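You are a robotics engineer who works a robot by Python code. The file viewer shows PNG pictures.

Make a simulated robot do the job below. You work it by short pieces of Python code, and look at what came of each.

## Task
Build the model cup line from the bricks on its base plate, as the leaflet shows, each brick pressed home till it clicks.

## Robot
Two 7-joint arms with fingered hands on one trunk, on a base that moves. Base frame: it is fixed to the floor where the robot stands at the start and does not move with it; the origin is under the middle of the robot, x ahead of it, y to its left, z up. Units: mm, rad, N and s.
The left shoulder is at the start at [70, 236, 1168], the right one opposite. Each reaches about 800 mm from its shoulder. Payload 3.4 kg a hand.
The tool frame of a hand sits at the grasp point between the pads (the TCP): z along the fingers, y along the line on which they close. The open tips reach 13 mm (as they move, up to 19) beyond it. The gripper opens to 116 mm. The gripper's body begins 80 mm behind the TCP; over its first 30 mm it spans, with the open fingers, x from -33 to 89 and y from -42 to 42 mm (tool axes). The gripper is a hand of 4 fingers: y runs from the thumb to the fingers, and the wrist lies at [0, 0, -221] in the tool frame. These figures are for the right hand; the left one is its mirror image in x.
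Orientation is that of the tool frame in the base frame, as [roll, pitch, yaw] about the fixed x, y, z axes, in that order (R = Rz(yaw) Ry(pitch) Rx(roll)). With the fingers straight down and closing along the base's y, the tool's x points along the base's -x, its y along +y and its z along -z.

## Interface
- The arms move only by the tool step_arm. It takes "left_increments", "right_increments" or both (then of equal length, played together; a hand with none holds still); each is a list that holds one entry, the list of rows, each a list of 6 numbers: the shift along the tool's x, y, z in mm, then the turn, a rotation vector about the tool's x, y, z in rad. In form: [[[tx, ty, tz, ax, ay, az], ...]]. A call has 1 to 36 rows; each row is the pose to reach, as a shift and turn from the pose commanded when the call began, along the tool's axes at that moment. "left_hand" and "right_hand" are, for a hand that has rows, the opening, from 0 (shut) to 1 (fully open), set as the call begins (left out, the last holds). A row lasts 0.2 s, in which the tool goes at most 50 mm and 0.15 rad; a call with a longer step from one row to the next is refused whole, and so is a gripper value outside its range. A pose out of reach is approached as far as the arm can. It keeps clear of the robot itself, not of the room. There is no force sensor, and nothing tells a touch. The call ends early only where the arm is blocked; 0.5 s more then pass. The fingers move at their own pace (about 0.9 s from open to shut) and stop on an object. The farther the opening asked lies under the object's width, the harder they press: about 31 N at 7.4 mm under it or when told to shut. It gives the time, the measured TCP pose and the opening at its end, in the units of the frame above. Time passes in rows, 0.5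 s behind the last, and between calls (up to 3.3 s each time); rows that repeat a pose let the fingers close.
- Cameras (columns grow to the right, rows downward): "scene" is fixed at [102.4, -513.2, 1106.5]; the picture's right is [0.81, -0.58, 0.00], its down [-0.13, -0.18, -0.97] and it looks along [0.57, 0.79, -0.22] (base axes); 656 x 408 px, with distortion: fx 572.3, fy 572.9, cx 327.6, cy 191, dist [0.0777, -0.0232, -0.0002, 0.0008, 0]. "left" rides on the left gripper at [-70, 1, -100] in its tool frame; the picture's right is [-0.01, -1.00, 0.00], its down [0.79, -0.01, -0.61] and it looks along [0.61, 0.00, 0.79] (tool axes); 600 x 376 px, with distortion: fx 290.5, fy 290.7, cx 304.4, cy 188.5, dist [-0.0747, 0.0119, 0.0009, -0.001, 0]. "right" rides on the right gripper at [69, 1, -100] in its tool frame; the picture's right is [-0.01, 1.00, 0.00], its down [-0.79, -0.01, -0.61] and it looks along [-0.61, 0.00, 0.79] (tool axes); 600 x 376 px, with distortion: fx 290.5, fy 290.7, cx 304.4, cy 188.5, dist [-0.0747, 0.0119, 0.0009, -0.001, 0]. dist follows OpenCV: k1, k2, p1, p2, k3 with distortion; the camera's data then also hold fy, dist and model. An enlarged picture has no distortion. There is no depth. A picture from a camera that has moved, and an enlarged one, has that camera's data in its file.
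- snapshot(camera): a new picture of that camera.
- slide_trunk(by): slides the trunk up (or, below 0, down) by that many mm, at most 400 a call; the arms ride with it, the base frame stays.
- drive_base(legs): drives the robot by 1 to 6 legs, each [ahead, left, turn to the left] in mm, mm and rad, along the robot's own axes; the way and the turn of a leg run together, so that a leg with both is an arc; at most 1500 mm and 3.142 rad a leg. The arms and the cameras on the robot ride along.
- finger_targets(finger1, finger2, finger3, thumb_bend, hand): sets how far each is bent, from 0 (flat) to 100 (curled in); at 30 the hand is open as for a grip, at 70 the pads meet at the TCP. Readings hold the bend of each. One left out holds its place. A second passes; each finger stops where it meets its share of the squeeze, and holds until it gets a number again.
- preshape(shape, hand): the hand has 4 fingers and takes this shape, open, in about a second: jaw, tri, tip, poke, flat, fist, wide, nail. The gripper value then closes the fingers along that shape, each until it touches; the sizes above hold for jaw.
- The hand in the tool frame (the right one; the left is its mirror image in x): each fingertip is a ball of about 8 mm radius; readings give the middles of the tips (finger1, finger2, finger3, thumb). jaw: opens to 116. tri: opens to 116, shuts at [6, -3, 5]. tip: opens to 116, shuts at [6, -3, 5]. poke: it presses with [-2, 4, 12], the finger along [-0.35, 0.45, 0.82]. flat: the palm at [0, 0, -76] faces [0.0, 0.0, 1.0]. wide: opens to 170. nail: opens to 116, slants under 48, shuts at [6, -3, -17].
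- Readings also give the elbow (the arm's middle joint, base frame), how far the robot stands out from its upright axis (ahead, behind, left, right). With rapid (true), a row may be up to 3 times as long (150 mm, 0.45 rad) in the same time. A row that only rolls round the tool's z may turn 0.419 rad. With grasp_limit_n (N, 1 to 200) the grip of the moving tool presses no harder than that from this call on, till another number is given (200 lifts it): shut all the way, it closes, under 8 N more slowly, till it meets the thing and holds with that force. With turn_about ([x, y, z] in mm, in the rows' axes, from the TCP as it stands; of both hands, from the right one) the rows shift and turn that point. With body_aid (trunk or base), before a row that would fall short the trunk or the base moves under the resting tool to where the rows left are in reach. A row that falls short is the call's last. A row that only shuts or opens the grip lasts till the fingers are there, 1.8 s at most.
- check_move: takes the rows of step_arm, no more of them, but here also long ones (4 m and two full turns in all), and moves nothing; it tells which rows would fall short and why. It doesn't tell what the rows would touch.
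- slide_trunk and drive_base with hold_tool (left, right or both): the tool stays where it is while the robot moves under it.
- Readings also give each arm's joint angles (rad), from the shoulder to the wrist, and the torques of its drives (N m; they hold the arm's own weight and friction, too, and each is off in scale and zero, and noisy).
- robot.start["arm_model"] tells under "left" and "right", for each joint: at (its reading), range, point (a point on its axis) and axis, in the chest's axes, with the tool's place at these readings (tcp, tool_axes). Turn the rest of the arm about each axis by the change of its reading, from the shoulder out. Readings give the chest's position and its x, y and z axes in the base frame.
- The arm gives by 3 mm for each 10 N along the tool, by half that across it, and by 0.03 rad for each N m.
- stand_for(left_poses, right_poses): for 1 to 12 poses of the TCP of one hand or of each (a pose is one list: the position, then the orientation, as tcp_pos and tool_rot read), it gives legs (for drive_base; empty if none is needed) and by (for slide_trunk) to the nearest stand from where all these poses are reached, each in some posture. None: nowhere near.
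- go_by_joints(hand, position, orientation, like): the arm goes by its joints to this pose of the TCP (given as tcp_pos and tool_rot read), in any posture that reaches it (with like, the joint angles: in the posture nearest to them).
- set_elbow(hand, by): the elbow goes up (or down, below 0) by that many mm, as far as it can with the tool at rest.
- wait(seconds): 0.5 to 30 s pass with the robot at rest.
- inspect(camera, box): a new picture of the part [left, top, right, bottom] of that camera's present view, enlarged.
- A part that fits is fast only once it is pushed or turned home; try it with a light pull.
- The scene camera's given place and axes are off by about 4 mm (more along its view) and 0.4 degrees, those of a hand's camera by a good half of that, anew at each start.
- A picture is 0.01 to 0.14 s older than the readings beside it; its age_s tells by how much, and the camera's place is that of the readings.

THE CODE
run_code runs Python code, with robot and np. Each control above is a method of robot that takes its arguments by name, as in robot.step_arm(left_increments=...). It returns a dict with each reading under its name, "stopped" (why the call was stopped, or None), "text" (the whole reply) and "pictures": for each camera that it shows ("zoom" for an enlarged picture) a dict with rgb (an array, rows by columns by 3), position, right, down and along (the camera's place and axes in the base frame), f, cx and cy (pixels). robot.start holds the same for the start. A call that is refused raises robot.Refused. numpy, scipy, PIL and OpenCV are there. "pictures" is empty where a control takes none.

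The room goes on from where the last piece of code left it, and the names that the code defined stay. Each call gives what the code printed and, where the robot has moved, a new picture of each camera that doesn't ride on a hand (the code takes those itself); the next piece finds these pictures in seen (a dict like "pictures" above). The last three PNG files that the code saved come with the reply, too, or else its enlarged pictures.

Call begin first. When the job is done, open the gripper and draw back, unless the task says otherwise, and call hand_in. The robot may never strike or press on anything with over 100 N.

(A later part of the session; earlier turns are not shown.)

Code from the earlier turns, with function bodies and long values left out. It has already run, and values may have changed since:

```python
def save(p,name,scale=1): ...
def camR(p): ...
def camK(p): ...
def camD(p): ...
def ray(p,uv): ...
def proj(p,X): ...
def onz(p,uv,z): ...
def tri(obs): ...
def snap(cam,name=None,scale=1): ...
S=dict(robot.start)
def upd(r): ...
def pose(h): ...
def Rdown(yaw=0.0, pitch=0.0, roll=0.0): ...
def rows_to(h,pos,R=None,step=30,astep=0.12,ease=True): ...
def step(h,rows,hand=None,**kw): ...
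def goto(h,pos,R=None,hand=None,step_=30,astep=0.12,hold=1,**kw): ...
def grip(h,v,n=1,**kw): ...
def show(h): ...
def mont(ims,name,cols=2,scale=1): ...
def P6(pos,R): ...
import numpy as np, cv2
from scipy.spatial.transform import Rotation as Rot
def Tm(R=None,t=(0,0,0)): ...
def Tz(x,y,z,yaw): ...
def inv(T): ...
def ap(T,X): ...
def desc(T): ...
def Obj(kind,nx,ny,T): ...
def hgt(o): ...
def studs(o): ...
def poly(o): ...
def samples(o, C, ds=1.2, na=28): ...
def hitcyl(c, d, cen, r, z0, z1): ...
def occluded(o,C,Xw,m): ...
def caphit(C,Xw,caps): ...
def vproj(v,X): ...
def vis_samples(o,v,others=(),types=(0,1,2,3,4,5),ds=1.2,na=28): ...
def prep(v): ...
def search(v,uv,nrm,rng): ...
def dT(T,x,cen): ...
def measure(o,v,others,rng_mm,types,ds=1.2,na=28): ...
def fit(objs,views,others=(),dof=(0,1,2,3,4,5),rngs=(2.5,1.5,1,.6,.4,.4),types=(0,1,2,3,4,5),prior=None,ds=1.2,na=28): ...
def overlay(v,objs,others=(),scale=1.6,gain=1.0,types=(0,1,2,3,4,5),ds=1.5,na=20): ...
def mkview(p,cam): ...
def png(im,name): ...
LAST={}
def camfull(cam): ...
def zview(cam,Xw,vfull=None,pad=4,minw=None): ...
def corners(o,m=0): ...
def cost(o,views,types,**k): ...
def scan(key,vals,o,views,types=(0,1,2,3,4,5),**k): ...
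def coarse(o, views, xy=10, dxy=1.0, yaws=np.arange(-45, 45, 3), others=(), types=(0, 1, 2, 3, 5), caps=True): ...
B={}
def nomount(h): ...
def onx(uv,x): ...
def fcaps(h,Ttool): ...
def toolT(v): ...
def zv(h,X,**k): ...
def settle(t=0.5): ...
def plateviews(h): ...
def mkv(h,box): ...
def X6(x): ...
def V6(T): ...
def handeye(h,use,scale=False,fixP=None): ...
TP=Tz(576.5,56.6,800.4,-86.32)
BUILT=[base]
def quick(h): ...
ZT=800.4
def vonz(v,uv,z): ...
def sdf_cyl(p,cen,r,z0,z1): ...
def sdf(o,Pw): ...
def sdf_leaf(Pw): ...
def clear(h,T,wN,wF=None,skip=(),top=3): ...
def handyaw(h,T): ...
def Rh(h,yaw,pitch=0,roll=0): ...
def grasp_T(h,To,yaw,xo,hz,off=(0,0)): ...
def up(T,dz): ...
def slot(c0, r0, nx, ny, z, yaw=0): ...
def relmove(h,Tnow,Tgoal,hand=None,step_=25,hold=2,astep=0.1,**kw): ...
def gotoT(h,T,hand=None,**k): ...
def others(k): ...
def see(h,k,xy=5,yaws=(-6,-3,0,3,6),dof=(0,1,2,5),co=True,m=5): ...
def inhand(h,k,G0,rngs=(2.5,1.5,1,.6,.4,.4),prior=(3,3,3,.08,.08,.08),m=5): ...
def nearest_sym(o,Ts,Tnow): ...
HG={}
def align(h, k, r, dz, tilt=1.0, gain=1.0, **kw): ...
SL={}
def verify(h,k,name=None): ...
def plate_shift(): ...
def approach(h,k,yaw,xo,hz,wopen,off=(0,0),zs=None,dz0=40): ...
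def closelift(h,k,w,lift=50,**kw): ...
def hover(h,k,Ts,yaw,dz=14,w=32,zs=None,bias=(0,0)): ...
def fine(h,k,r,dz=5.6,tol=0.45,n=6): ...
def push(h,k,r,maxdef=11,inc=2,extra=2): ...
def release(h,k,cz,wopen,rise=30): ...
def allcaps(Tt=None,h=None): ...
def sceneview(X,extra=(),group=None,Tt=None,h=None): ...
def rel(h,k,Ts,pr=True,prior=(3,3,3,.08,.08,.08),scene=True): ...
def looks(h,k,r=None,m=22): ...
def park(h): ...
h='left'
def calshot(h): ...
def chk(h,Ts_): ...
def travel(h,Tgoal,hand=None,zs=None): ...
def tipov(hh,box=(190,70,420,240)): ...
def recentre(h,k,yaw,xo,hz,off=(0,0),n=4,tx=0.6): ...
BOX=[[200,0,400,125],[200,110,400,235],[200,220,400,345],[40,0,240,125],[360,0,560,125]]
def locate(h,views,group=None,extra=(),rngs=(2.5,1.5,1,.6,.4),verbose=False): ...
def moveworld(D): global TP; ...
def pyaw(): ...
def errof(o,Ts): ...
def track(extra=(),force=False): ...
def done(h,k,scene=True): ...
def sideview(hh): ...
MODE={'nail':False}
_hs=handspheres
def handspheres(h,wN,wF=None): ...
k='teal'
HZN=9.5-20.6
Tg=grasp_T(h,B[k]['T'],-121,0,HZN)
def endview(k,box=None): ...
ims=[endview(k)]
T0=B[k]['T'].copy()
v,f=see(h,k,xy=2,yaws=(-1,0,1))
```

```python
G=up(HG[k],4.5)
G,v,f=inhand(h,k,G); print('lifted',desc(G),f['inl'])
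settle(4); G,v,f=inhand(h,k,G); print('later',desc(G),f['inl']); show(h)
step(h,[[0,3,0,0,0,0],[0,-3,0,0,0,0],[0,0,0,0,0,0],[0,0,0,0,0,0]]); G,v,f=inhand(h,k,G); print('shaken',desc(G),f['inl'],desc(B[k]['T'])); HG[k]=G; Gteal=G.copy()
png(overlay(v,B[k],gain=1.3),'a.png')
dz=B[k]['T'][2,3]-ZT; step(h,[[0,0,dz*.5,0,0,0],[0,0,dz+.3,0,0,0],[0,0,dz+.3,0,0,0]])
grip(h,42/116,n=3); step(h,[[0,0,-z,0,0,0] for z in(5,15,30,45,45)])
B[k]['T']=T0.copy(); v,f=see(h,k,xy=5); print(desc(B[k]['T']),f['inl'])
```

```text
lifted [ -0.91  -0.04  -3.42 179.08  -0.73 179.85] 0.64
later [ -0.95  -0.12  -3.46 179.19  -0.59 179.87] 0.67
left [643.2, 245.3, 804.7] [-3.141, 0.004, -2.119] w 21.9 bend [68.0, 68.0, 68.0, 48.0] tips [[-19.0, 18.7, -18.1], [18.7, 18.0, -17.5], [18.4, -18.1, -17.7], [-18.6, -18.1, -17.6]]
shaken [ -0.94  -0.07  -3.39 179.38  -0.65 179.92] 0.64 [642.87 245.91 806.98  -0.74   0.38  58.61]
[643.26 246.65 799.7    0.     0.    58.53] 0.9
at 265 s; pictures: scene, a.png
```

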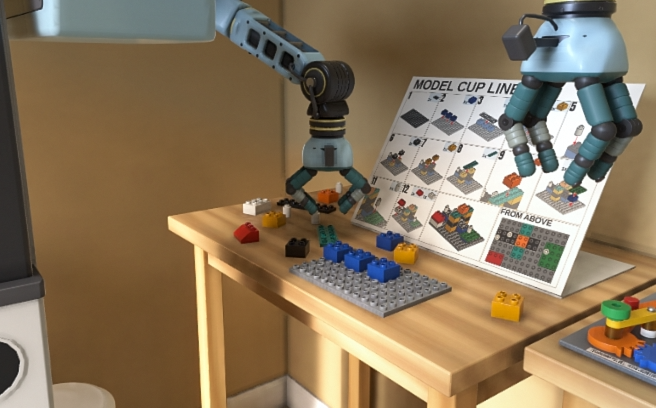

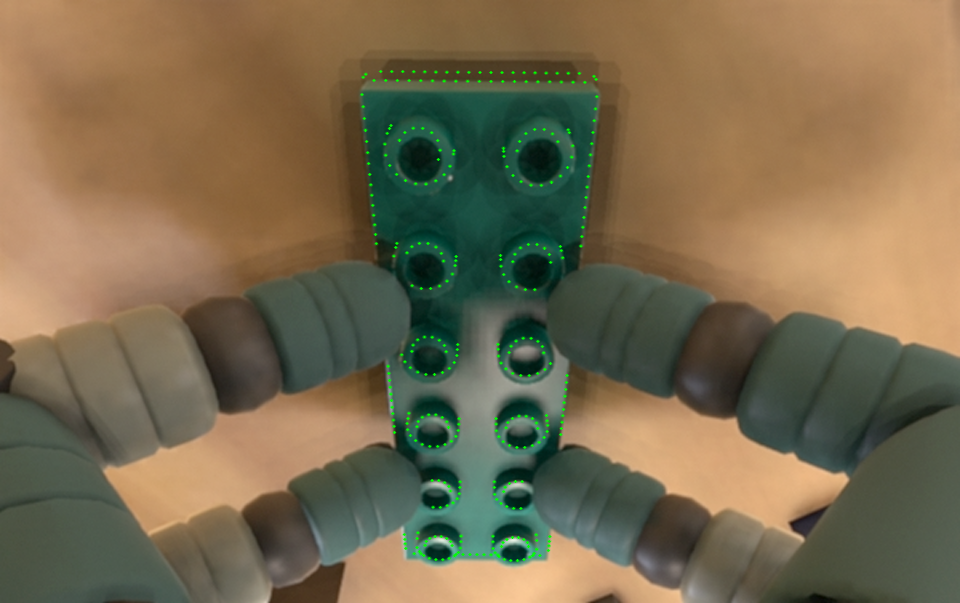

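```python
def inhand(h,k,G0,rngs=(2.5,1.5,1,.6,.4,.4),prior=(3,3,3,.08,.08,.08),m=5,multi=None):
    vf=camfull(h); o=B[k]; T=toolT(vf); o['T']=T@G0; v=zv(h,corners(o,m)); best=None
    st=[np.zeros(3)]+[np.array(d,float) for d in[(0,0,1.2),(0,0,-1.2),(1,0,0),(-1,0,0),(0,0,2.5),(0,0,-2.5),(0,1.2,0),(0,-1.2,0)]]
    for i,d in enumerate(st):
        o['T']=T@Tm(None,d)@G0; f=fit(o,[v],others=BUILT if np.linalg.norm(T[:2,3]-TP[:2,3])<130 else (),rngs=rngs if i==0 else (1.2,.8,.5,.4),prior=prior,ds=0.8)
        if best is None or f['inl']*f['n']>best[0]: best=(f['inl']*f['n'],o['T'].copy(),f)
        if best[2]['inl']>=0.78 and not multi: break
    o['T']=best[1]; return inv(toolT(v))@o['T'],v,best[2]
def nailpick(h,k,yaw,w,off=(0,0),zs=875,xo=0,lift=True):
    Tg=grasp_T(h,B[k]['T'],yaw,xo,HZN,off); travel(h,up(Tg,40),hand=w/116,zs=zs)
    v,f=see(h,k,xy=7); print(desc(B[k]['T']),f['inl'])
    relmove(h,toolT(v),up(grasp_T(h,B[k]['T'],yaw,xo,HZN,off),12)); v,f=see(h,k,xy=3)
    relmove(h,toolT(v),up(grasp_T(h,B[k]['T'],yaw,xo,HZN,off),3),step_=6); recentre(h,k,yaw,xo,HZN+3,off,tx=1.5)
    step(h,[[0,0,2.5,0,0,0],[0,0,5,0,0,0],[0,0,5,0,0,0]]); v,f=see(h,k,xy=2,yaws=(-1,0,1)); print('down',desc(inv(toolT(v))@B[k]['T']))
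    grip(h,0,n=3,grasp_limit_n=5); v,f=see(h,k,xy=2,yaws=(-1,0,1)); HG[k]=inv(toolT(v))@B[k]['T']; print('shut',desc(HG[k]),S[h+'_gripper_width'])
    step(h,[[0,0,-z,0,0,0] for z in(3,7,12,12,12)]); print('w',S[h+'_gripper_width'],S[h+'_fingertips'])
    G,v,f=inhand(h,k,up(HG[k],3),multi=True); HG[k]=G; print('lifted',desc(G),f['inl'],desc(B[k]['T'])); return v
k='blkpl'
v=nailpick(h,k,-68,42,zs=845)
png(overlay(v,B[k],gain=1.4),'a.png');png(overlay(zv('scene',corners(B[k],0)),[],gain=1.4),'b.png')
```

```text
[723.3  436.46 799.3    0.     0.   -67.79] 0.75
 grasp err [-0.88  0.37  0.76 -0.11 -0.01  0.35] 0.62
down [  0.73   0.42  -6.53 179.86  -0.01   0.22]
shut [  0.83   0.09  -7.9  179.82  -0.03   0.47] 26.8
w 22.8 [[-19.3, 17.3, -18.5], [19.2, 17.6, -19.2], [18.8, -17.9, -18.8], [-18.6, -18.2, -18.1]]
lifted [  0.17   0.09  -4.6  179.51   0.41   0.47] 0.71 [724.35 436.53 809.03  -0.47  -0.36 -67.91]
at 273 s; pictures: scene, a.png, b.png
```

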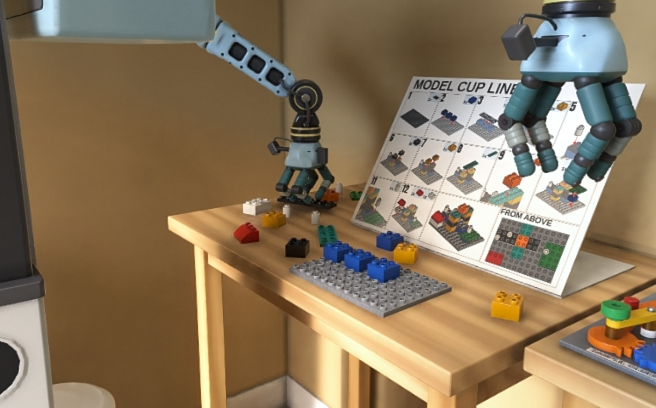

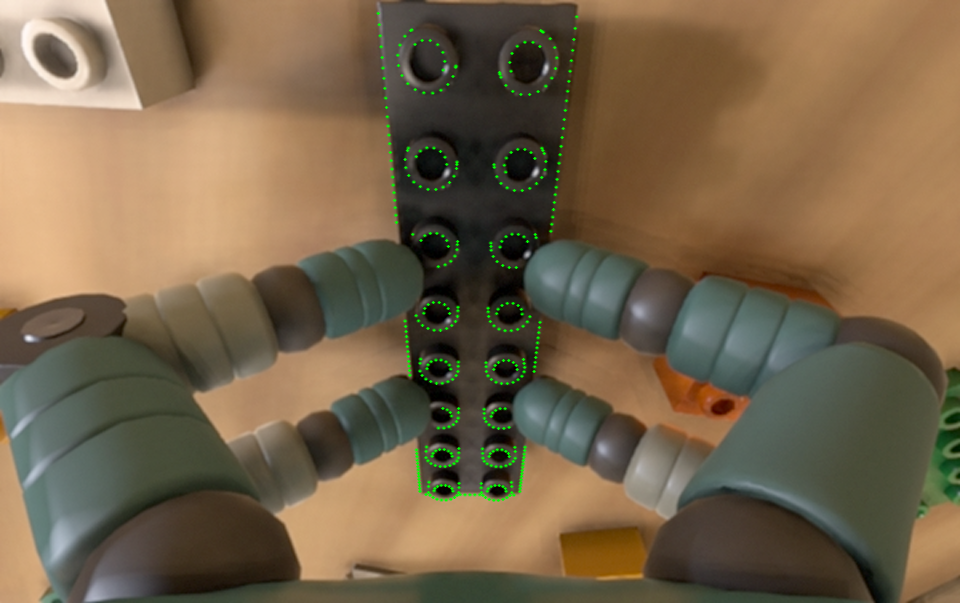

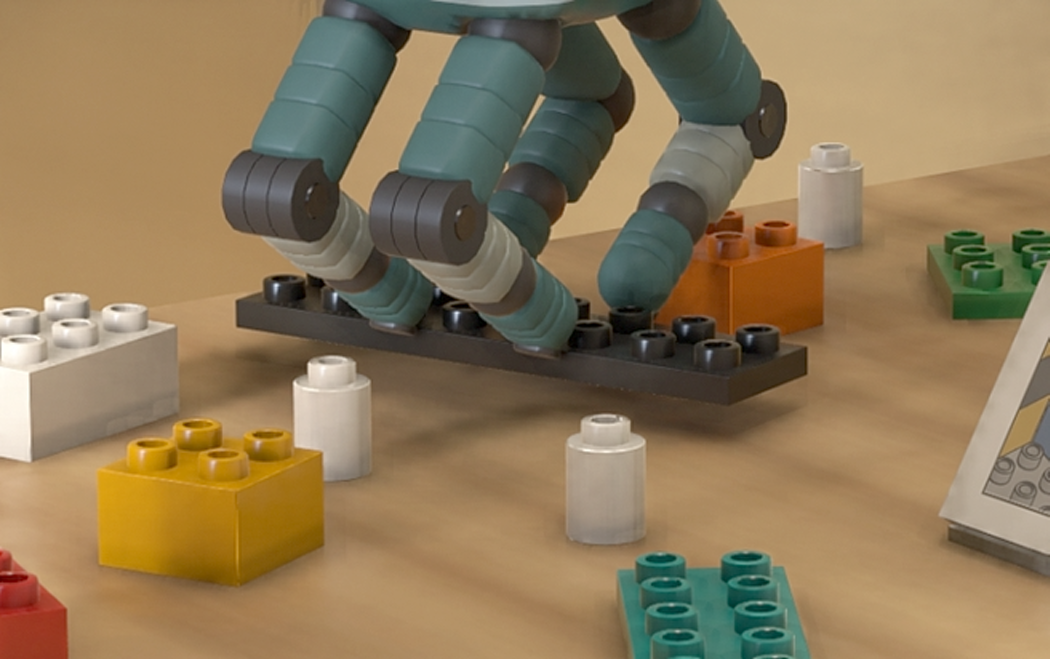

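```python
def glide(h,T,v=18,a=0.07,hold=1):
    while True:
        p0,R0=pose(h); d=V6(inv(Tm(R0,p0))@T); n=max(2,int(np.ceil(1.5*max(np.linalg.norm(d[:3])/v,np.linalg.norm(d[3:])/a))))
        fr=1.0
        if n>34: fr=34/n; n=34
        s=np.arange(1,n+1)/n; s=s*s*(3-2*s)*fr; rows=[list(map(float,d*x)) for x in s]
        r=step(h,rows+[rows[-1]]*hold)
        if 'out of reach' in r['text'] or r.get('stopped'): print(r['text']); raise RuntimeError('glide')
        if fr==1.0: return r
def curT(h): return Tm(pose(h)[1],pose(h)[0])
def holdpose(h,k,Ts,yaw):
    G=HG[k]; o=B[k]; SL[k]=Ts
    if o['kind']=='round': return Ts@Tz(0,0,0,yaw-handyaw(h,Ts@inv(G)))@inv(G)
    n=4 if (o['nx']==o['ny']) else (1 if o['kind']=='slope' else 2)
    return min([Ts@Tz(0,0,0,360/n*i) for i in range(n)],key=lambda T:abs((handyaw(h,T@inv(G))-yaw+180)%360-180))@inv(G)
Tt=holdpose(h,k,slot(0,2,8,2,19.2),-86); print(handyaw(h,Tt),clear(h,Tt,30,skip=[k]),Tt[:3,3])
T=curT(h); glide(h,Tm(T[:3,:3],[T[0,3],T[1,3],848]))
glide(h,Tm(Rh(h,-75),[630,330,848])); glide(h,up(Tt,26)); print(S['left_gripper_width'])
glide(h,up(Tt,13)); r=rel(h,k,SL[k]); align(h,k,r,8); r=rel(h,k,SL[k]); looks(h,k,r,m=5)
```

```text
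-85.39781846972964 [('blueC', 5.7), ('blueD', 10.7), ('blueA', 10.9)] [589.55  92.7  821.41]
22.6
err [-1.77  1.34 12.68 -0.28  1.21  0.33] inhand [  0.07  -0.42  -4.43 179.22  -0.72] mono dz 0.58 q 0.75 1001 0.79 1594
err [-1.19  0.73  9.04 -2.13 -0.08 -0.05] inhand [ -0.72   0.06  -4.83 176.85  -0.7 ] mono dz 2.22 q 0.58 652 0.8 1492
at 285 s; pictures: scene, a.png
```

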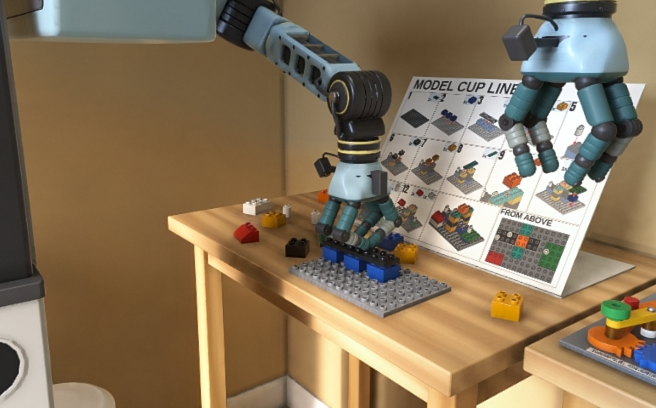

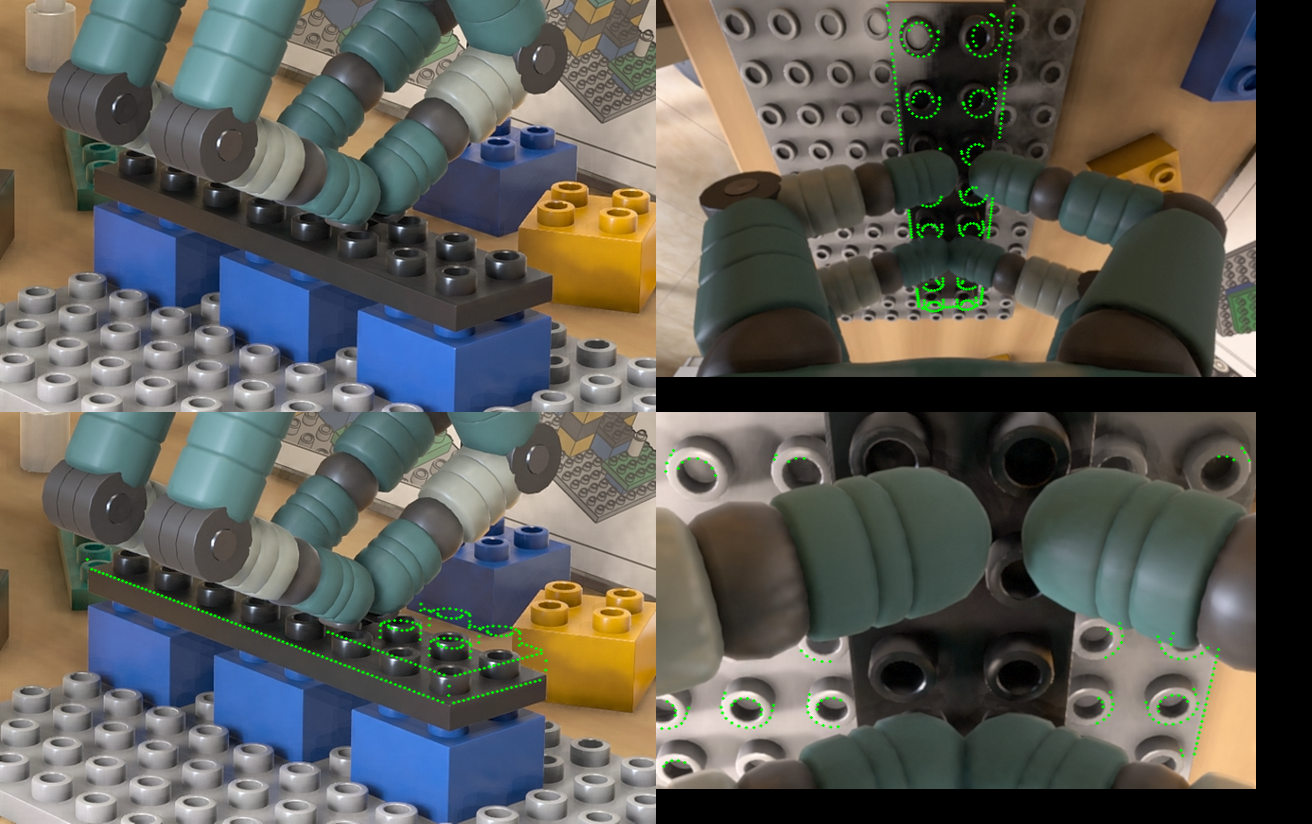

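```python
show(h)
step(h,[[0,0,-z,0,0,0] for z in(4,10,20,30,30)]); grip(h,46/116,n=2)
def lying(h,k,z0,xy=4,dof=(0,1,2,3,4,5),co=True):
    o=B[k]; o['m']=1.5; camfull(h); v=zv(h,corners(o,4)); vs_=[mkv(h,b) for b in BOX]
    if z0 is not None: o['T']=up(nearest_sym(o,SL[k],o['T']),z0)
    Tt,f2=locate(h,vs_+[v],extra=[o]); sv_,f3=sceneview(corners(o,6),[o],Tt=Tt,h=h)
    if co: coarse(o,[v,sv_],xy=xy,dxy=.5,yaws=np.arange(-3,3.1,.75),others=BUILT)
    f=fit(o,[v,sv_]+vs_[:3],others=BUILT,dof=dof,rngs=(1.5,1,.6,.4,.4),ds=.8,prior=(2,2,2,.05,.05,.05))
    E=errof(o,SL[k]); print('lies',E,f['inl'],f['n'],f2['inl'],f3['inl'],sv_['shift'])
    return dict(Tt=Tt,Ts=nearest_sym(o,SL[k],o['T']),E=E,v=v,vs=vs_,sv=sv_)
r=lying(h,k,4); mont([overlay(r['v'],B[k],BUILT,scale=1.3,gain=1.5),overlay(r['sv'],B[k],BUILT,scale=1.2,gain=1.5),overlay(r['vs'][1],[],scale=1.3,gain=1.5),overlay(r['sv'],[],scale=1.2,gain=1.5)],'a.png')
```

```text
left [588.8, 92.5, 830.4] [-3.124, -0.011, -1.501] w 9.2 bend [75.0, 75.0, 75.0, 48.0] tips [[-18.5, 8.7, -17.8], [19.7, 7.4, -17.8], [19.2, -8.3, -18.1], [-19.7, -16.3, -17.0]]
lies [-0.1  -0.1   3.55 -0.19  0.02  0.11] 0.81 2335 0.79 0.85 [ 0.37 -1.21  0.26]
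at 288 s; pictures: scene, a.png
```

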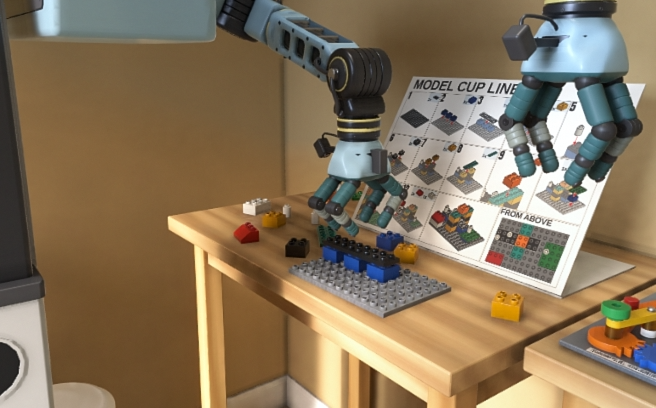

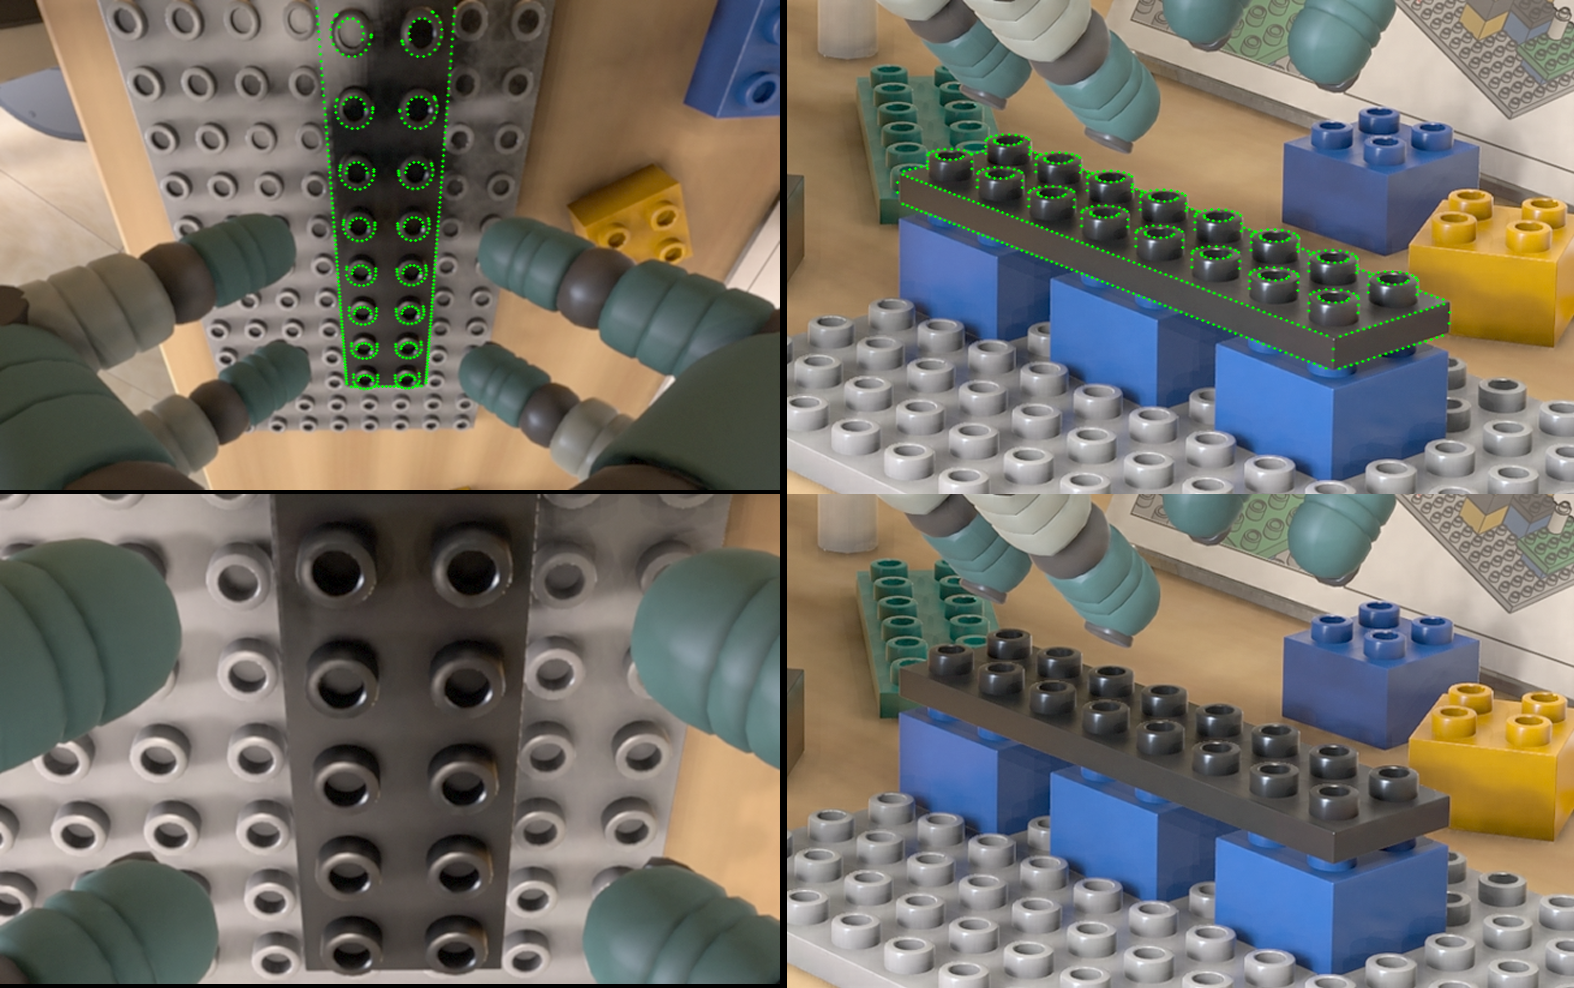

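```python
track([B[k]]); 
step(h,[[0,0,-z,0,0,0] for z in(10,22,22)])
upd(robot.preshape(shape='jaw',hand=h)); MODE['nail']=False; grip(h,0,n=2,grasp_limit_n=200); show(h)
r=lying(h,k,3.5,xy=1.5)
def press(h,k,yaw,r,xo=0,off=(0,0),maxF=60,inc=2.5,top=None,extra=2):
    """shut fingertips press on part k; off in the part's axes"""
    o=B[k]; top=hgt(o)+4.1 if top is None else top
    Tc=lambda dz: grasp_T(h,Tz(*o['T'][:3,3],np.degrees(np.arctan2(o['T'][1,0],o['T'][0,0]))),yaw,xo,top+8.5+dz,off)
    relmove(h,r['Tt'],Tc(8)); r=lying(h,k,None,co=False); relmove(h,r['Tt'],Tc(2)); r=lying(h,k,None,co=False)
    e=desc(inv(r['Tt'])@Tc(2)); print('start err',e)
    if np.hypot(*e[:2])>0.9: relmove(h,r['Tt'],Tc(2)); r=lying(h,k,None,co=False)
    cz=r['Tt'][2,3]; home=False
    for i in range(20):
        step(h,[[0,0,inc,0,0,0]]*2); cz-=inc; r=lying(h,k,None,co=False); F=(r['Tt'][2,3]-cz)/0.3; E=r['E']
        print('   F~%.0f'%F,'tool over part',desc(inv(o['T'])@r['Tt'])[:3],np.array(S[h+'_joint torques'])[:4])
        if E[2]<0.25 and max(abs(E[3:5]))<0.7: home=True; break
        if F>maxF or max(abs(E[3:5]))>6: break
    if home and extra: step(h,[[0,0,extra,0,0,0]]*3); cz-=extra
    return r,r['Tt'][2,3]-cz,home
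r,defl,home=press(h,k,-86,r); print(home,defl); looks(h,k,r,m=5)
```

```text
plate moved [ 0.24 -1.06  0.25] 0.89 now [574.74  59.1  -85.62]
left [588.1, 93.1, 882.6] [-3.124, -0.011, -1.501] w 0.0 bend [71.0, 72.0, 71.0, 70.0] tips [[-19.0, 7.2, 5.6], [18.5, 3.5, 5.3], [18.6, -5.0, 4.7], [-18.4, -3.4, 4.2]]
lies [-0.08 -0.11  3.6  -0.19 -0.01  0.15] 0.8 1460 0.81 0.87 [ 0.12 -0.07  0.  ]
lies [-0.1  -0.03  3.59 -0.07  0.01  0.15] 0.79 1550 0.81 0.88 [ 0.12 -0.08 -0.  ]
lies [-0.11 -0.09  3.57 -0.18  0.01  0.14] 0.81 1411 0.8 0.87 [ 0.12 -0.08 -0.  ]
start err [-0.28 -0.23  0.31  0.02 -0.09 -0.03]
lies [-0.12 -0.07  3.56 -0.1   0.05  0.16] 0.81 1365 0.81 0.87 [ 0.12 -0.08  0.  ]
   F~2 tool over part [ 0.65 -0.78 23.99] [ 8.24 -0.8   4.92  1.66]
lies [-0.1  -0.03  3.38  0.37  0.11  0.16] 0.79 1358 0.8 0.87 [ 0.13 -0.09  0.01]
   F~9 tool over part [ 0.59 -0.8  23.88] [ 6.64 -1.57  3.74  0.71]
lies [-0.11 -0.04  3.28  0.68  0.12  0.19] 0.8 1355 0.79 0.87 [ 0.14 -0.1   0.01]
   F~17 tool over part [ 0.6  -0.76 23.84] [ 5.21 -0.72  2.25  1.12]
lies [-0.1  -0.02  3.09  1.06  0.14  0.17] 0.79 1359 0.79 0.87 [ 0.17 -0.12 -0.  ]
   F~24 tool over part [ 0.61 -0.65 23.72] [ 3.5  -1.34  0.68 -0.09]
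lies [-0.08 -0.01  2.84  1.66  0.18  0.15] 0.81 1366 0.8 0.87 [ 0.18 -0.12 -0.  ]
   F~32 tool over part [ 0.58 -0.52 23.66] [ 1.81 -0.42 -1.46  0.26]
lies [-0.07  0.03  1.9   5.08  0.55  0.13] 0.78 1369 0.79 0.85 [ 0.24 -0.2   0.  ]
   F~36 tool over part [ 0.52  0.51 23.38] [ 1.6  -0.42 -1.86 -0.39]
lies [-0.06  0.05  1.8   5.11  0.45  0.1 ] 0.77 1351 0.78 0.86 [ 0.26 -0.19 -0.  ]
   F~44 tool over part [ 0.55  0.57 23.33] [ 0.45 -1.07 -3.35 -1.04]
lies [-0.06  0.03  0.73  2.66  0.07  0.15] 0.81 1366 0.79 0.86 [ 0.29 -0.18 -0.01]
   F~49 tool over part [ 0.66 -0.25 23.39] [-0.44 -0.77 -3.85 -1.05]
lies [-0.05 -0.14 -0.03 -0.32  0.04  0.05] 0.84 1358 0.79 0.85 [ 0.34 -0.2  -0.02]
   F~54 tool over part [ 0.71 -1.44 23.17] [-2.52 -0.82 -5.78 -1.57]
True 18.163585657982253
at 302 s; pictures: scene, a.png
```

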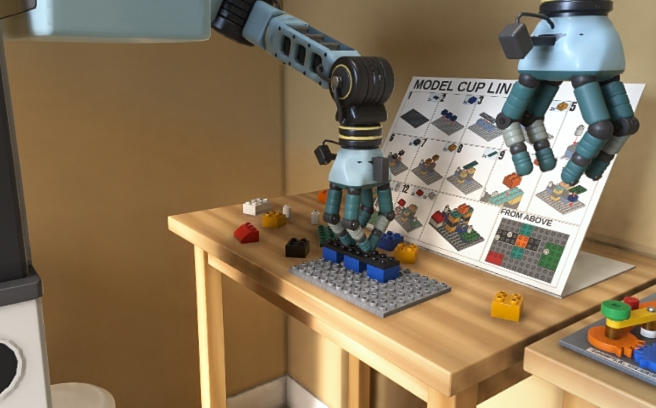

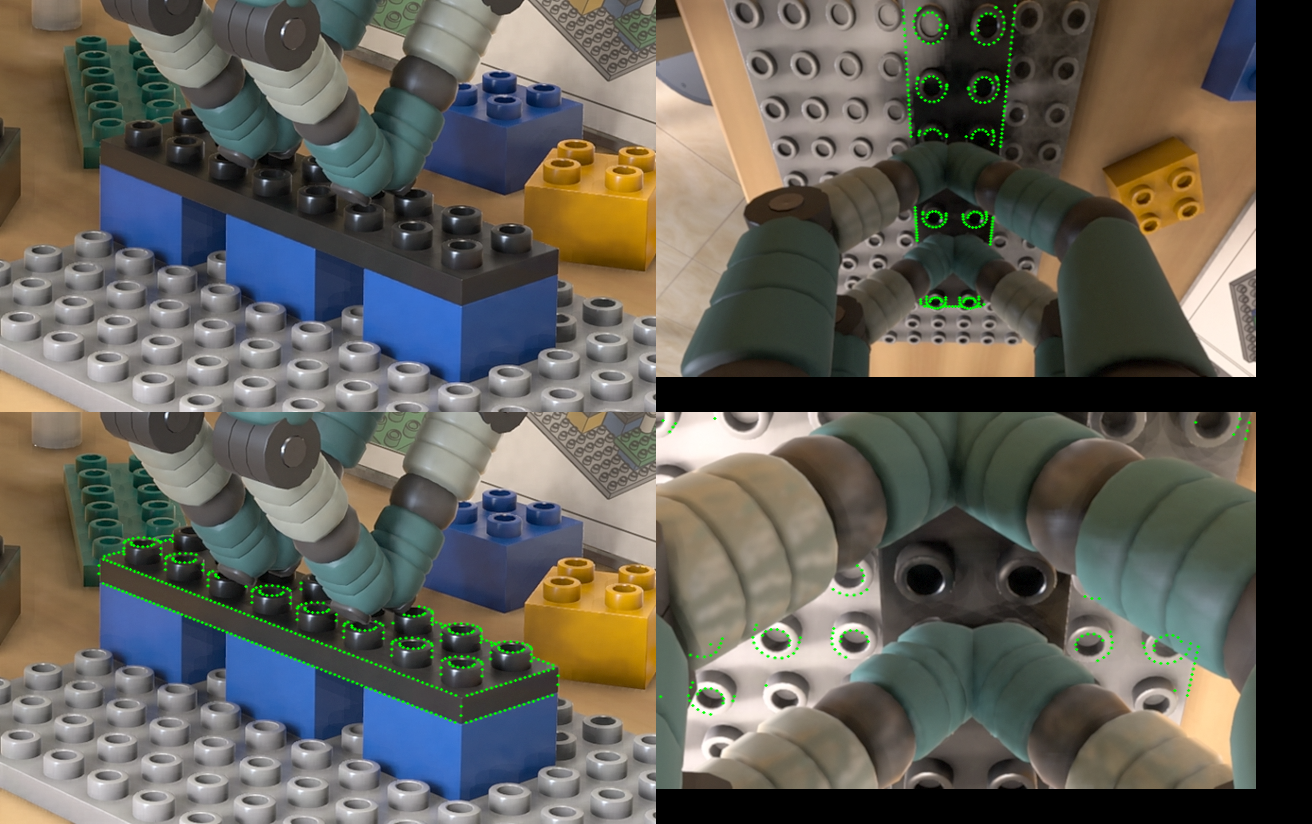

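```python
def unpress(h,defl,rise=25):
    zs=list(np.arange(4,defl+3,4))+[defl+6,defl+14,defl+rise,defl+rise]
    step(h,[[0,0,-float(z),0,0,0] for z in zs])
unpress(h,defl); grip(h,46/116); done(h,k)
for kk,hh in(('yelB','right'),('yelC','right'),('yelA','left'),('yelD','left')):
    oy=desc(B[kk]['T'])[5]
    for yw in(oy-180,oy-90,oy,oy+90):
        for xo in(19,-19): print(kk,round(yw),xo,clear(hh,grasp_T(hh,B[kk]['T'],yw,xo,14.5),44,skip=[kk]))
```

```text
plate moved [ 0.2  -0.01 -0.03] 0.89 now [574.74  58.91 -85.65]
verify left blkpl [-0.49 -0.52  0.65 -0.17  0.93  0.02] 0.65 719
verify scene blkpl [-0.   -0.02  0.08 -0.16  0.    0.  ] 0.88 721
yelB -145 19 [('base', -3.7), ('table', 6.3), ('blkpl', 11.3)]
yelB -145 -19 [('blueB', -11.8), ('leaf', 5.3), ('table', 6.3)]
yelB -55 19 [('table', 6.3), ('leaf', 7.5), ('base', 10.3)]
yelB -55 -19 [('blueB', -8.7), ('base', -4.2), ('table', 6.3)]
yelB 35 19 [('blueB', -11.8), ('leaf', 5.3), ('table', 6.3)]
yelB 35 -19 [('base', -3.7), ('table', 6.3), ('blkpl', 11.3)]
yelB 125 19 [('blueB', -8.7), ('base', -4.2), ('table', 6.3)]
yelB 125 -19 [('table', 6.3), ('leaf', 7.5), ('base', 10.3)]
yelC -153 19 [('table', 6.3), ('base', 45.8), ('leaf', 77.0)]
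yelC -153 -19 [('table', 6.3), ('base', 36.6), ('leaf', 42.4)]
yelC -63 19 [('table', 6.3), ('leaf', 43.1), ('base', 69.8)]
yelC -63 -19 [('table', 6.3), ('base', 32.3), ('leaf', 56.8)]
yelC 27 19 [('table', 6.3), ('base', 36.6), ('leaf', 42.4)]
yelC 27 -19 [('table', 6.3), ('base', 45.8), ('leaf', 77.6)]
yelC 117 19 [('table', 6.3), ('base', 32.3), ('leaf', 56.8)]
yelC 117 -19 [('table', 6.3), ('leaf', 43.1), ('base', 69.8)]
yelA -153 19 [('table', 6.3), ('red', 24.5), ('r2', 36.6)]
yelA -153 -19 [('table', 6.3), ('r2', 10.1), ('r1', 19.5)]
yelA -63 19 [('table', 6.3), ('r2', 9.4), ('r1', 14.7)]
yelA -63 -19 [('table', 6.3), ('r1', 14.7), ('red', 15.0)]
yelA 27 19 [('table', 6.3), ('r2', 10.1), ('r1', 19.5)]
yelA 27 -19 [('table', 6.3), ('red', 24.5), ('r2', 36.6)]
yelA 117 19 [('table', 6.3), ('r1', 14.7), ('red', 15.0)]
yelA 117 -19 [('table', 6.3), ('r2', 9.4), ('r1', 14.7)]
yelD -146 19 [('leaf', -14.6), ('table', 6.3), ('blkB', 27.0)]
yelD -146 -19 [('blkB', -6.5), ('table', 6.3), ('leaf', 9.0)]
yelD -56 19 [('leaf', -14.8), ('blkB', -3.7), ('table', 6.3)]
yelD -56 -19 [('table', 6.3), ('leaf', 7.5), ('blkB', 14.7)]
yelD 34 19 [('leaf', -7.8), ('blkB', -6.5), ('table', 6.3)]
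yelD 34 -19 [('leaf', -14.6), ('table', 6.3), ('blkB', 27.0)]
yelD 124 19 [('table', 6.3), ('leaf', 11.2), ('blkB', 14.7)]
yelD 124 -19 [('leaf', -14.8), ('blkB', -3.7), ('table', 6.3)]
at 305 s; pictures: scene, b.png
```

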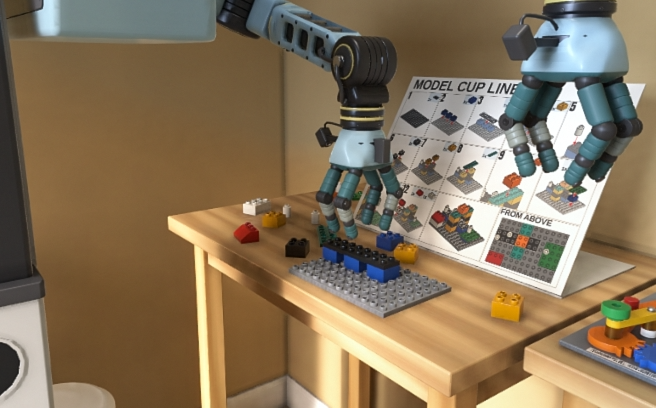

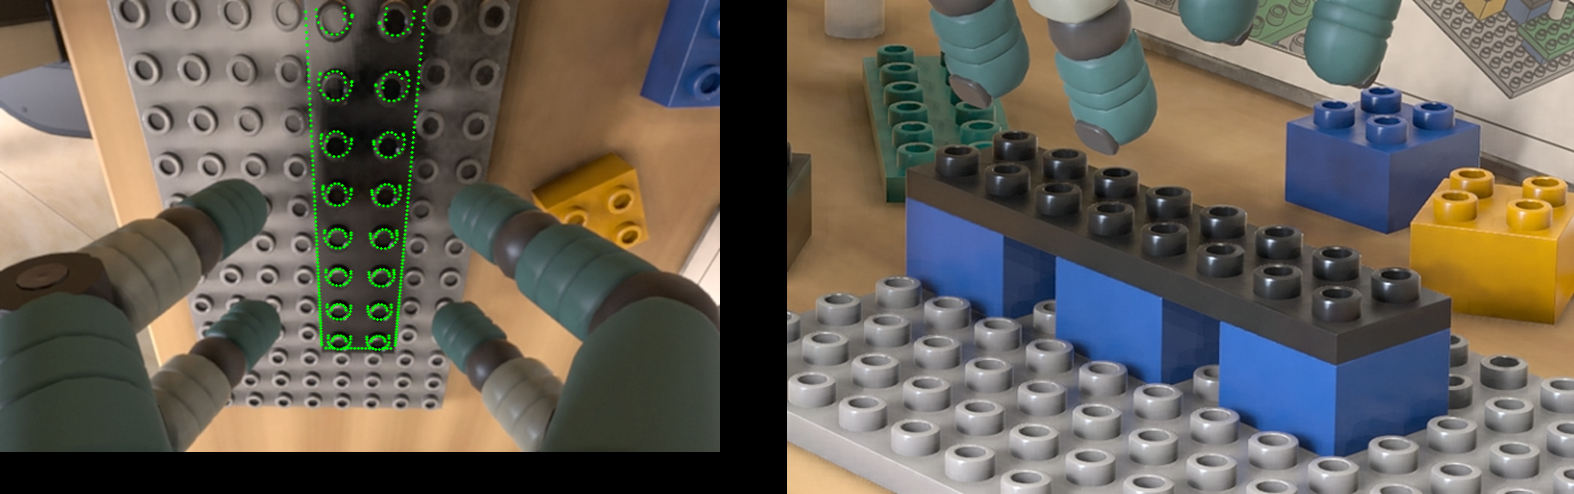

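```python
def park(h):
    T=Tm(Rh(h,0),[620,-200,950]) if h=='right' else Tm(Rh(h,-60),[600,400,925])
    travel(h,T,zs=925)
park('left')
h='right';k='yelB'
grip(h,44/116,grasp_limit_n=200)
goto(h,[620,-150,930],Rh(h,-20))
v=approach(h,k,-55,19,14.5,44,zs=885); png(overlay(zv(h,corners(B[k],22)),B[k]),'a.png')
v=closelift(h,k,31.5); png(overlay(v,B[k]),'b.png')
```

```text
yaw -55 clear [('table', 6.3), ('leaf', 7.5), ('base', 10.3)]
seen [679.23  89.7  800.66   0.     0.    34.47] 0.81 224
 grasp err [ 0.51 -0.22 -0.31 -0.2  -0.11 -0.13] 0.86
closed [  20.09    0.49   16.81 -179.03   -2.81   90.54] 0.86 [61.0, 73.0, 73.0, 61.0]
lifted [  19.4     0.79   17.91 -179.77   -1.04   90.05] 0.87
at 322 s; pictures: scene, a.png, b.png
```

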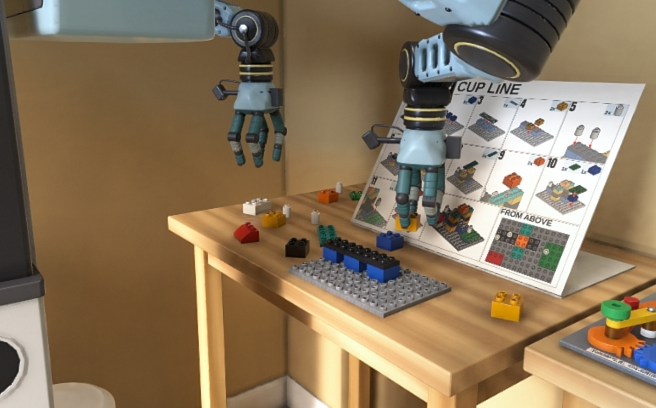

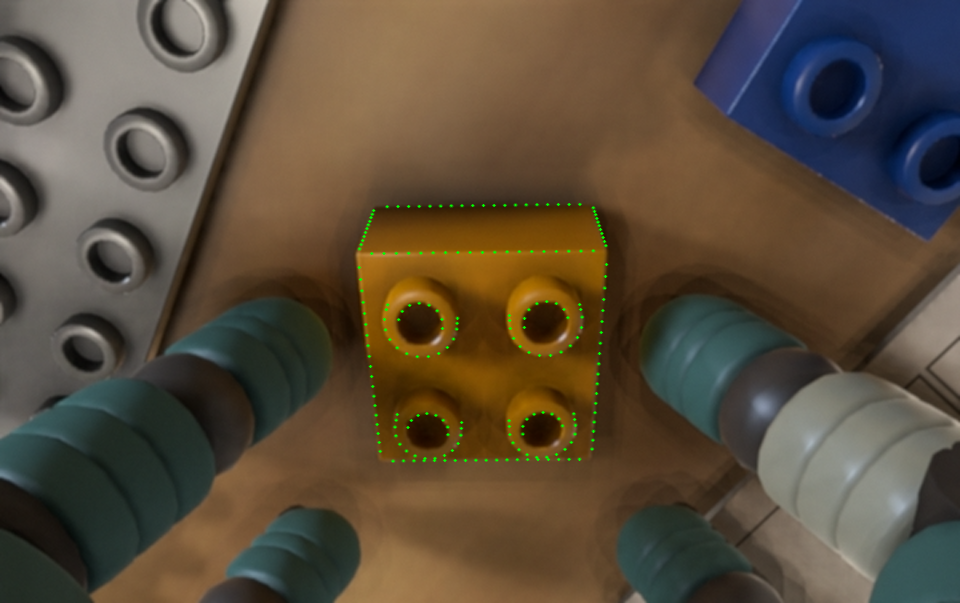

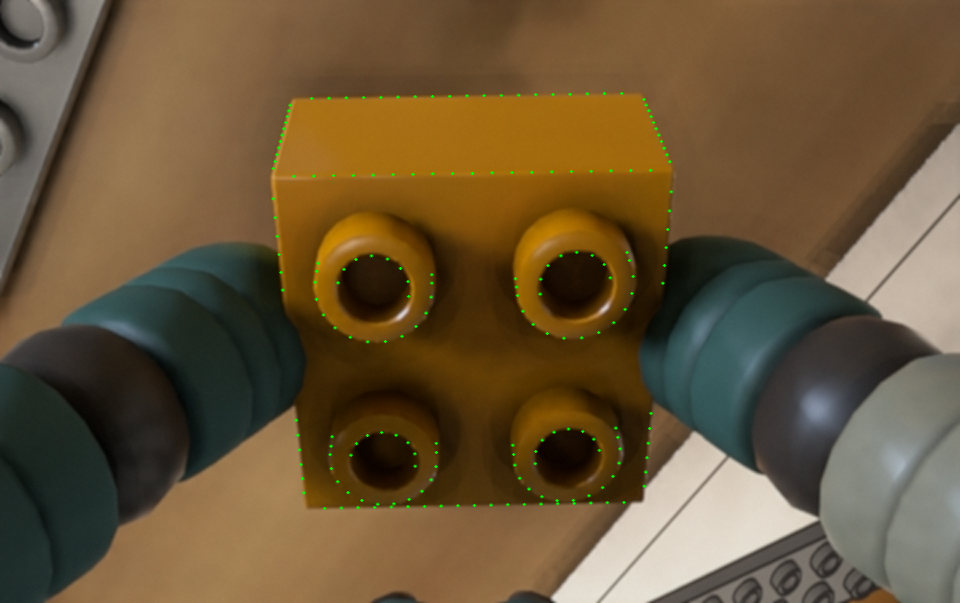

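```python
def align(h,k,r,dz,tilt=1.0,gain=1.0,bias=(0,0),**kw):
    To=r['Tt']@r['G']; goal=Tm(None,TP[:3,:3]@[bias[0],bias[1],dz])@r['Ts']; w=Rot.from_matrix(goal[:3,:3]@To[:3,:3].T).as_rotvec(); w[:2]*=tilt
    d=goal[:3,3]-To[:3,3]; d[:2]*=gain
    return relmove(h,r['Tt'],dT(r['Tt'],np.r_[d,w],To[:3,3]),**kw)
r=hover(h,k,slot(4,0,2,2,0),4,dz=36,zs=885,bias=(0,4))
align(h,k,r,22,bias=(0,3.2),step_=8); r=rel(h,k,SL[k])
align(h,k,r,8,bias=(0,2),step_=8); r=rel(h,k,SL[k]); looks(h,k,r)
```

```text
yaw 4 [('base', 1.0), ('blkpl', 7.2), ('blueD', 7.9)] [('base', 2.1), ('blkpl', 7.2), ('blueD', 7.8)]
err [-0.87  4.91 36.85  0.26 -0.33 -0.25] inhand [  19.6     0.78   17.47 -180.     -1.06] mono dz 0.10 q 0.82 534 0.86 1210
err [-0.28  3.58 21.89  0.48  0.45 -0.21] inhand [ 19.45   0.79  17.65 179.66  -0.99] mono dz -0.13 q 0.83 484 0.85 1100
err [-0.24  1.83  7.56 -0.01  0.2   0.52] inhand [ 19.4    0.84  17.73 179.72  -0.77] mono dz -0.42 q 0.94 381 0.85 908
at 328 s; pictures: scene, a.png
```

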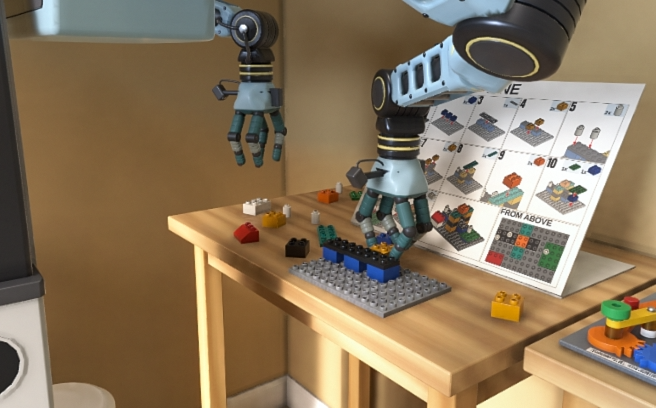

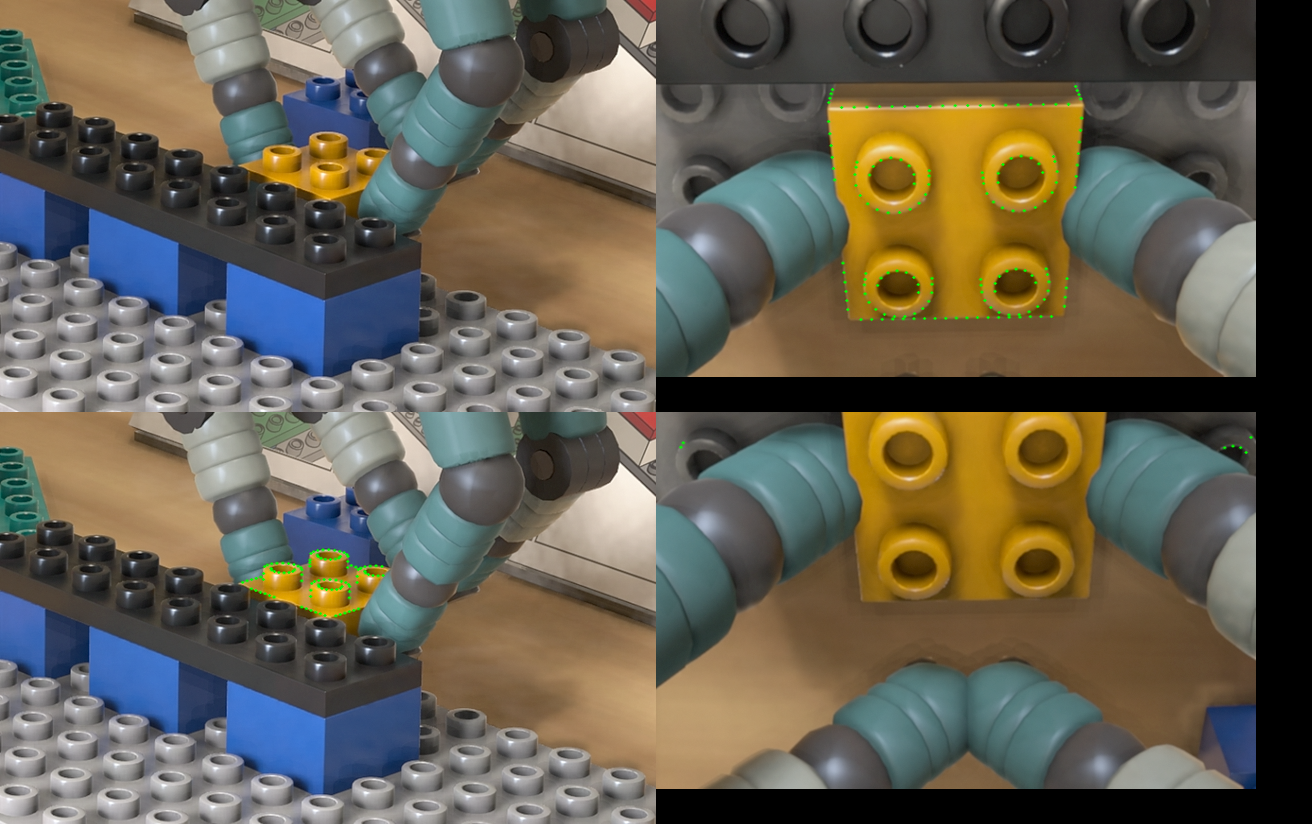

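```python
def fine(h,k,r,dz=5.6,tol=0.45,n=6,bias=(0,0)):
    for i in range(n):
        if np.hypot(*(r['E'][:2]-bias))<tol and abs(r['E'][2]-dz)<1.0 and abs(r['E'][5])<.7 and i>0: break
        align(h,k,r,dz,tilt=0.7,gain=1.0 if i<2 else 0.7,bias=bias); r=rel(h,k,SL[k])
    return r
def good(r,tol=0.7): return r['f2']['inl']>0.7 and r['f']['inl']>0.65 and np.hypot(*r['E'][:2])<tol
r=fine(h,k,r,bias=(0,0.15))
if good(r):
    r,cz,home=push(h,k,r,maxdef=9,extra=1.5); print(home,cz)
looks(h,k,r)
```

```text
err [ 1.09  0.8   5.09 -0.17  0.12 -0.08] inhand [ 19.46   0.83  17.65 179.83  -0.81] mono dz -0.34 q 0.92 349 0.83 850
err [-0.27 -0.42  5.61  0.11  0.02 -0.02] inhand [ 19.35   0.8   17.66 179.51  -0.89] mono dz -0.28 q 0.93 317 0.83 885
err [-0.34 -0.42  5.62  0.11  0.04 -0.02] inhand [ 19.36   0.8   17.66 179.5   -0.88] mono dz -0.26 q 0.92 318 0.84 886
err [ 0.34  0.61  6.1  -0.12  0.08 -0.08] inhand [ 19.43   0.82  17.69 179.78  -0.85] mono dz -0.42 q 0.93 346 0.83 870
err [-0.24  0.26  5.57 -0.15  0.07 -0.09] inhand [ 19.44   0.82  17.67 179.8   -0.84] mono dz -0.35 q 0.93 342 0.82 860
cmd 3.6 err [-0.02 -0.02  3.59 -0.29 -0.03 -0.06] inhand [ 19.47   0.7   17.58 179.91  -0.93] mono dz -0.39 q 0.91 318 0.83 850
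cmd 1.6 err [-0.02  0.    3.25  0.09  0.76 -0.09] inhand [ 19.31   0.57  17.29 179.54  -0.2 ] mono dz -0.40 q 0.93 322 0.81 852
cmd -0.4 err [-0.09  0.06  2.82 -0.03  1.7  -0.11] inhand [ 19.37   0.25  17.12 179.56   0.91] mono dz -0.44 q 0.92 327 0.81 838
cmd -2.4 err [-0.09  0.02  2.51  0.17  2.19 -0.06] inhand [ 19.25   0.36  16.86 179.19   1.54] mono dz -0.39 q 0.93 326 0.82 847
cmd -4.4 err [-0.15 -0.05  0.81 -0.9   2.12 -0.1 ] inhand [  19.54    0.31   16.81 -179.81    1.51] mono dz -0.40 q 0.94 308 0.81 812
cmd -6.4 err [-0.12 -0.04  0.58 -0.03  2.15 -0.07] inhand [ 19.33   0.36  16.77 179.37   1.55] mono dz -0.37 q 0.93 300 0.81 827
cmd -8.4 err [-0.11 -0.04  0.46 -0.    1.73 -0.11] inhand [ 19.28   0.49  16.59 179.19   1.32] mono dz -0.34 q 0.92 290 0.82 825
cmd -10.4 err [-0.03 -0.01  0.    0.08  0.11  0.02] inhand [ 19.25   0.71  16.45 179.06  -0.38] mono dz -0.41 q 0.92 287 0.83 823
True -11.925740524644425
at 337 s; pictures: scene, a.png
```

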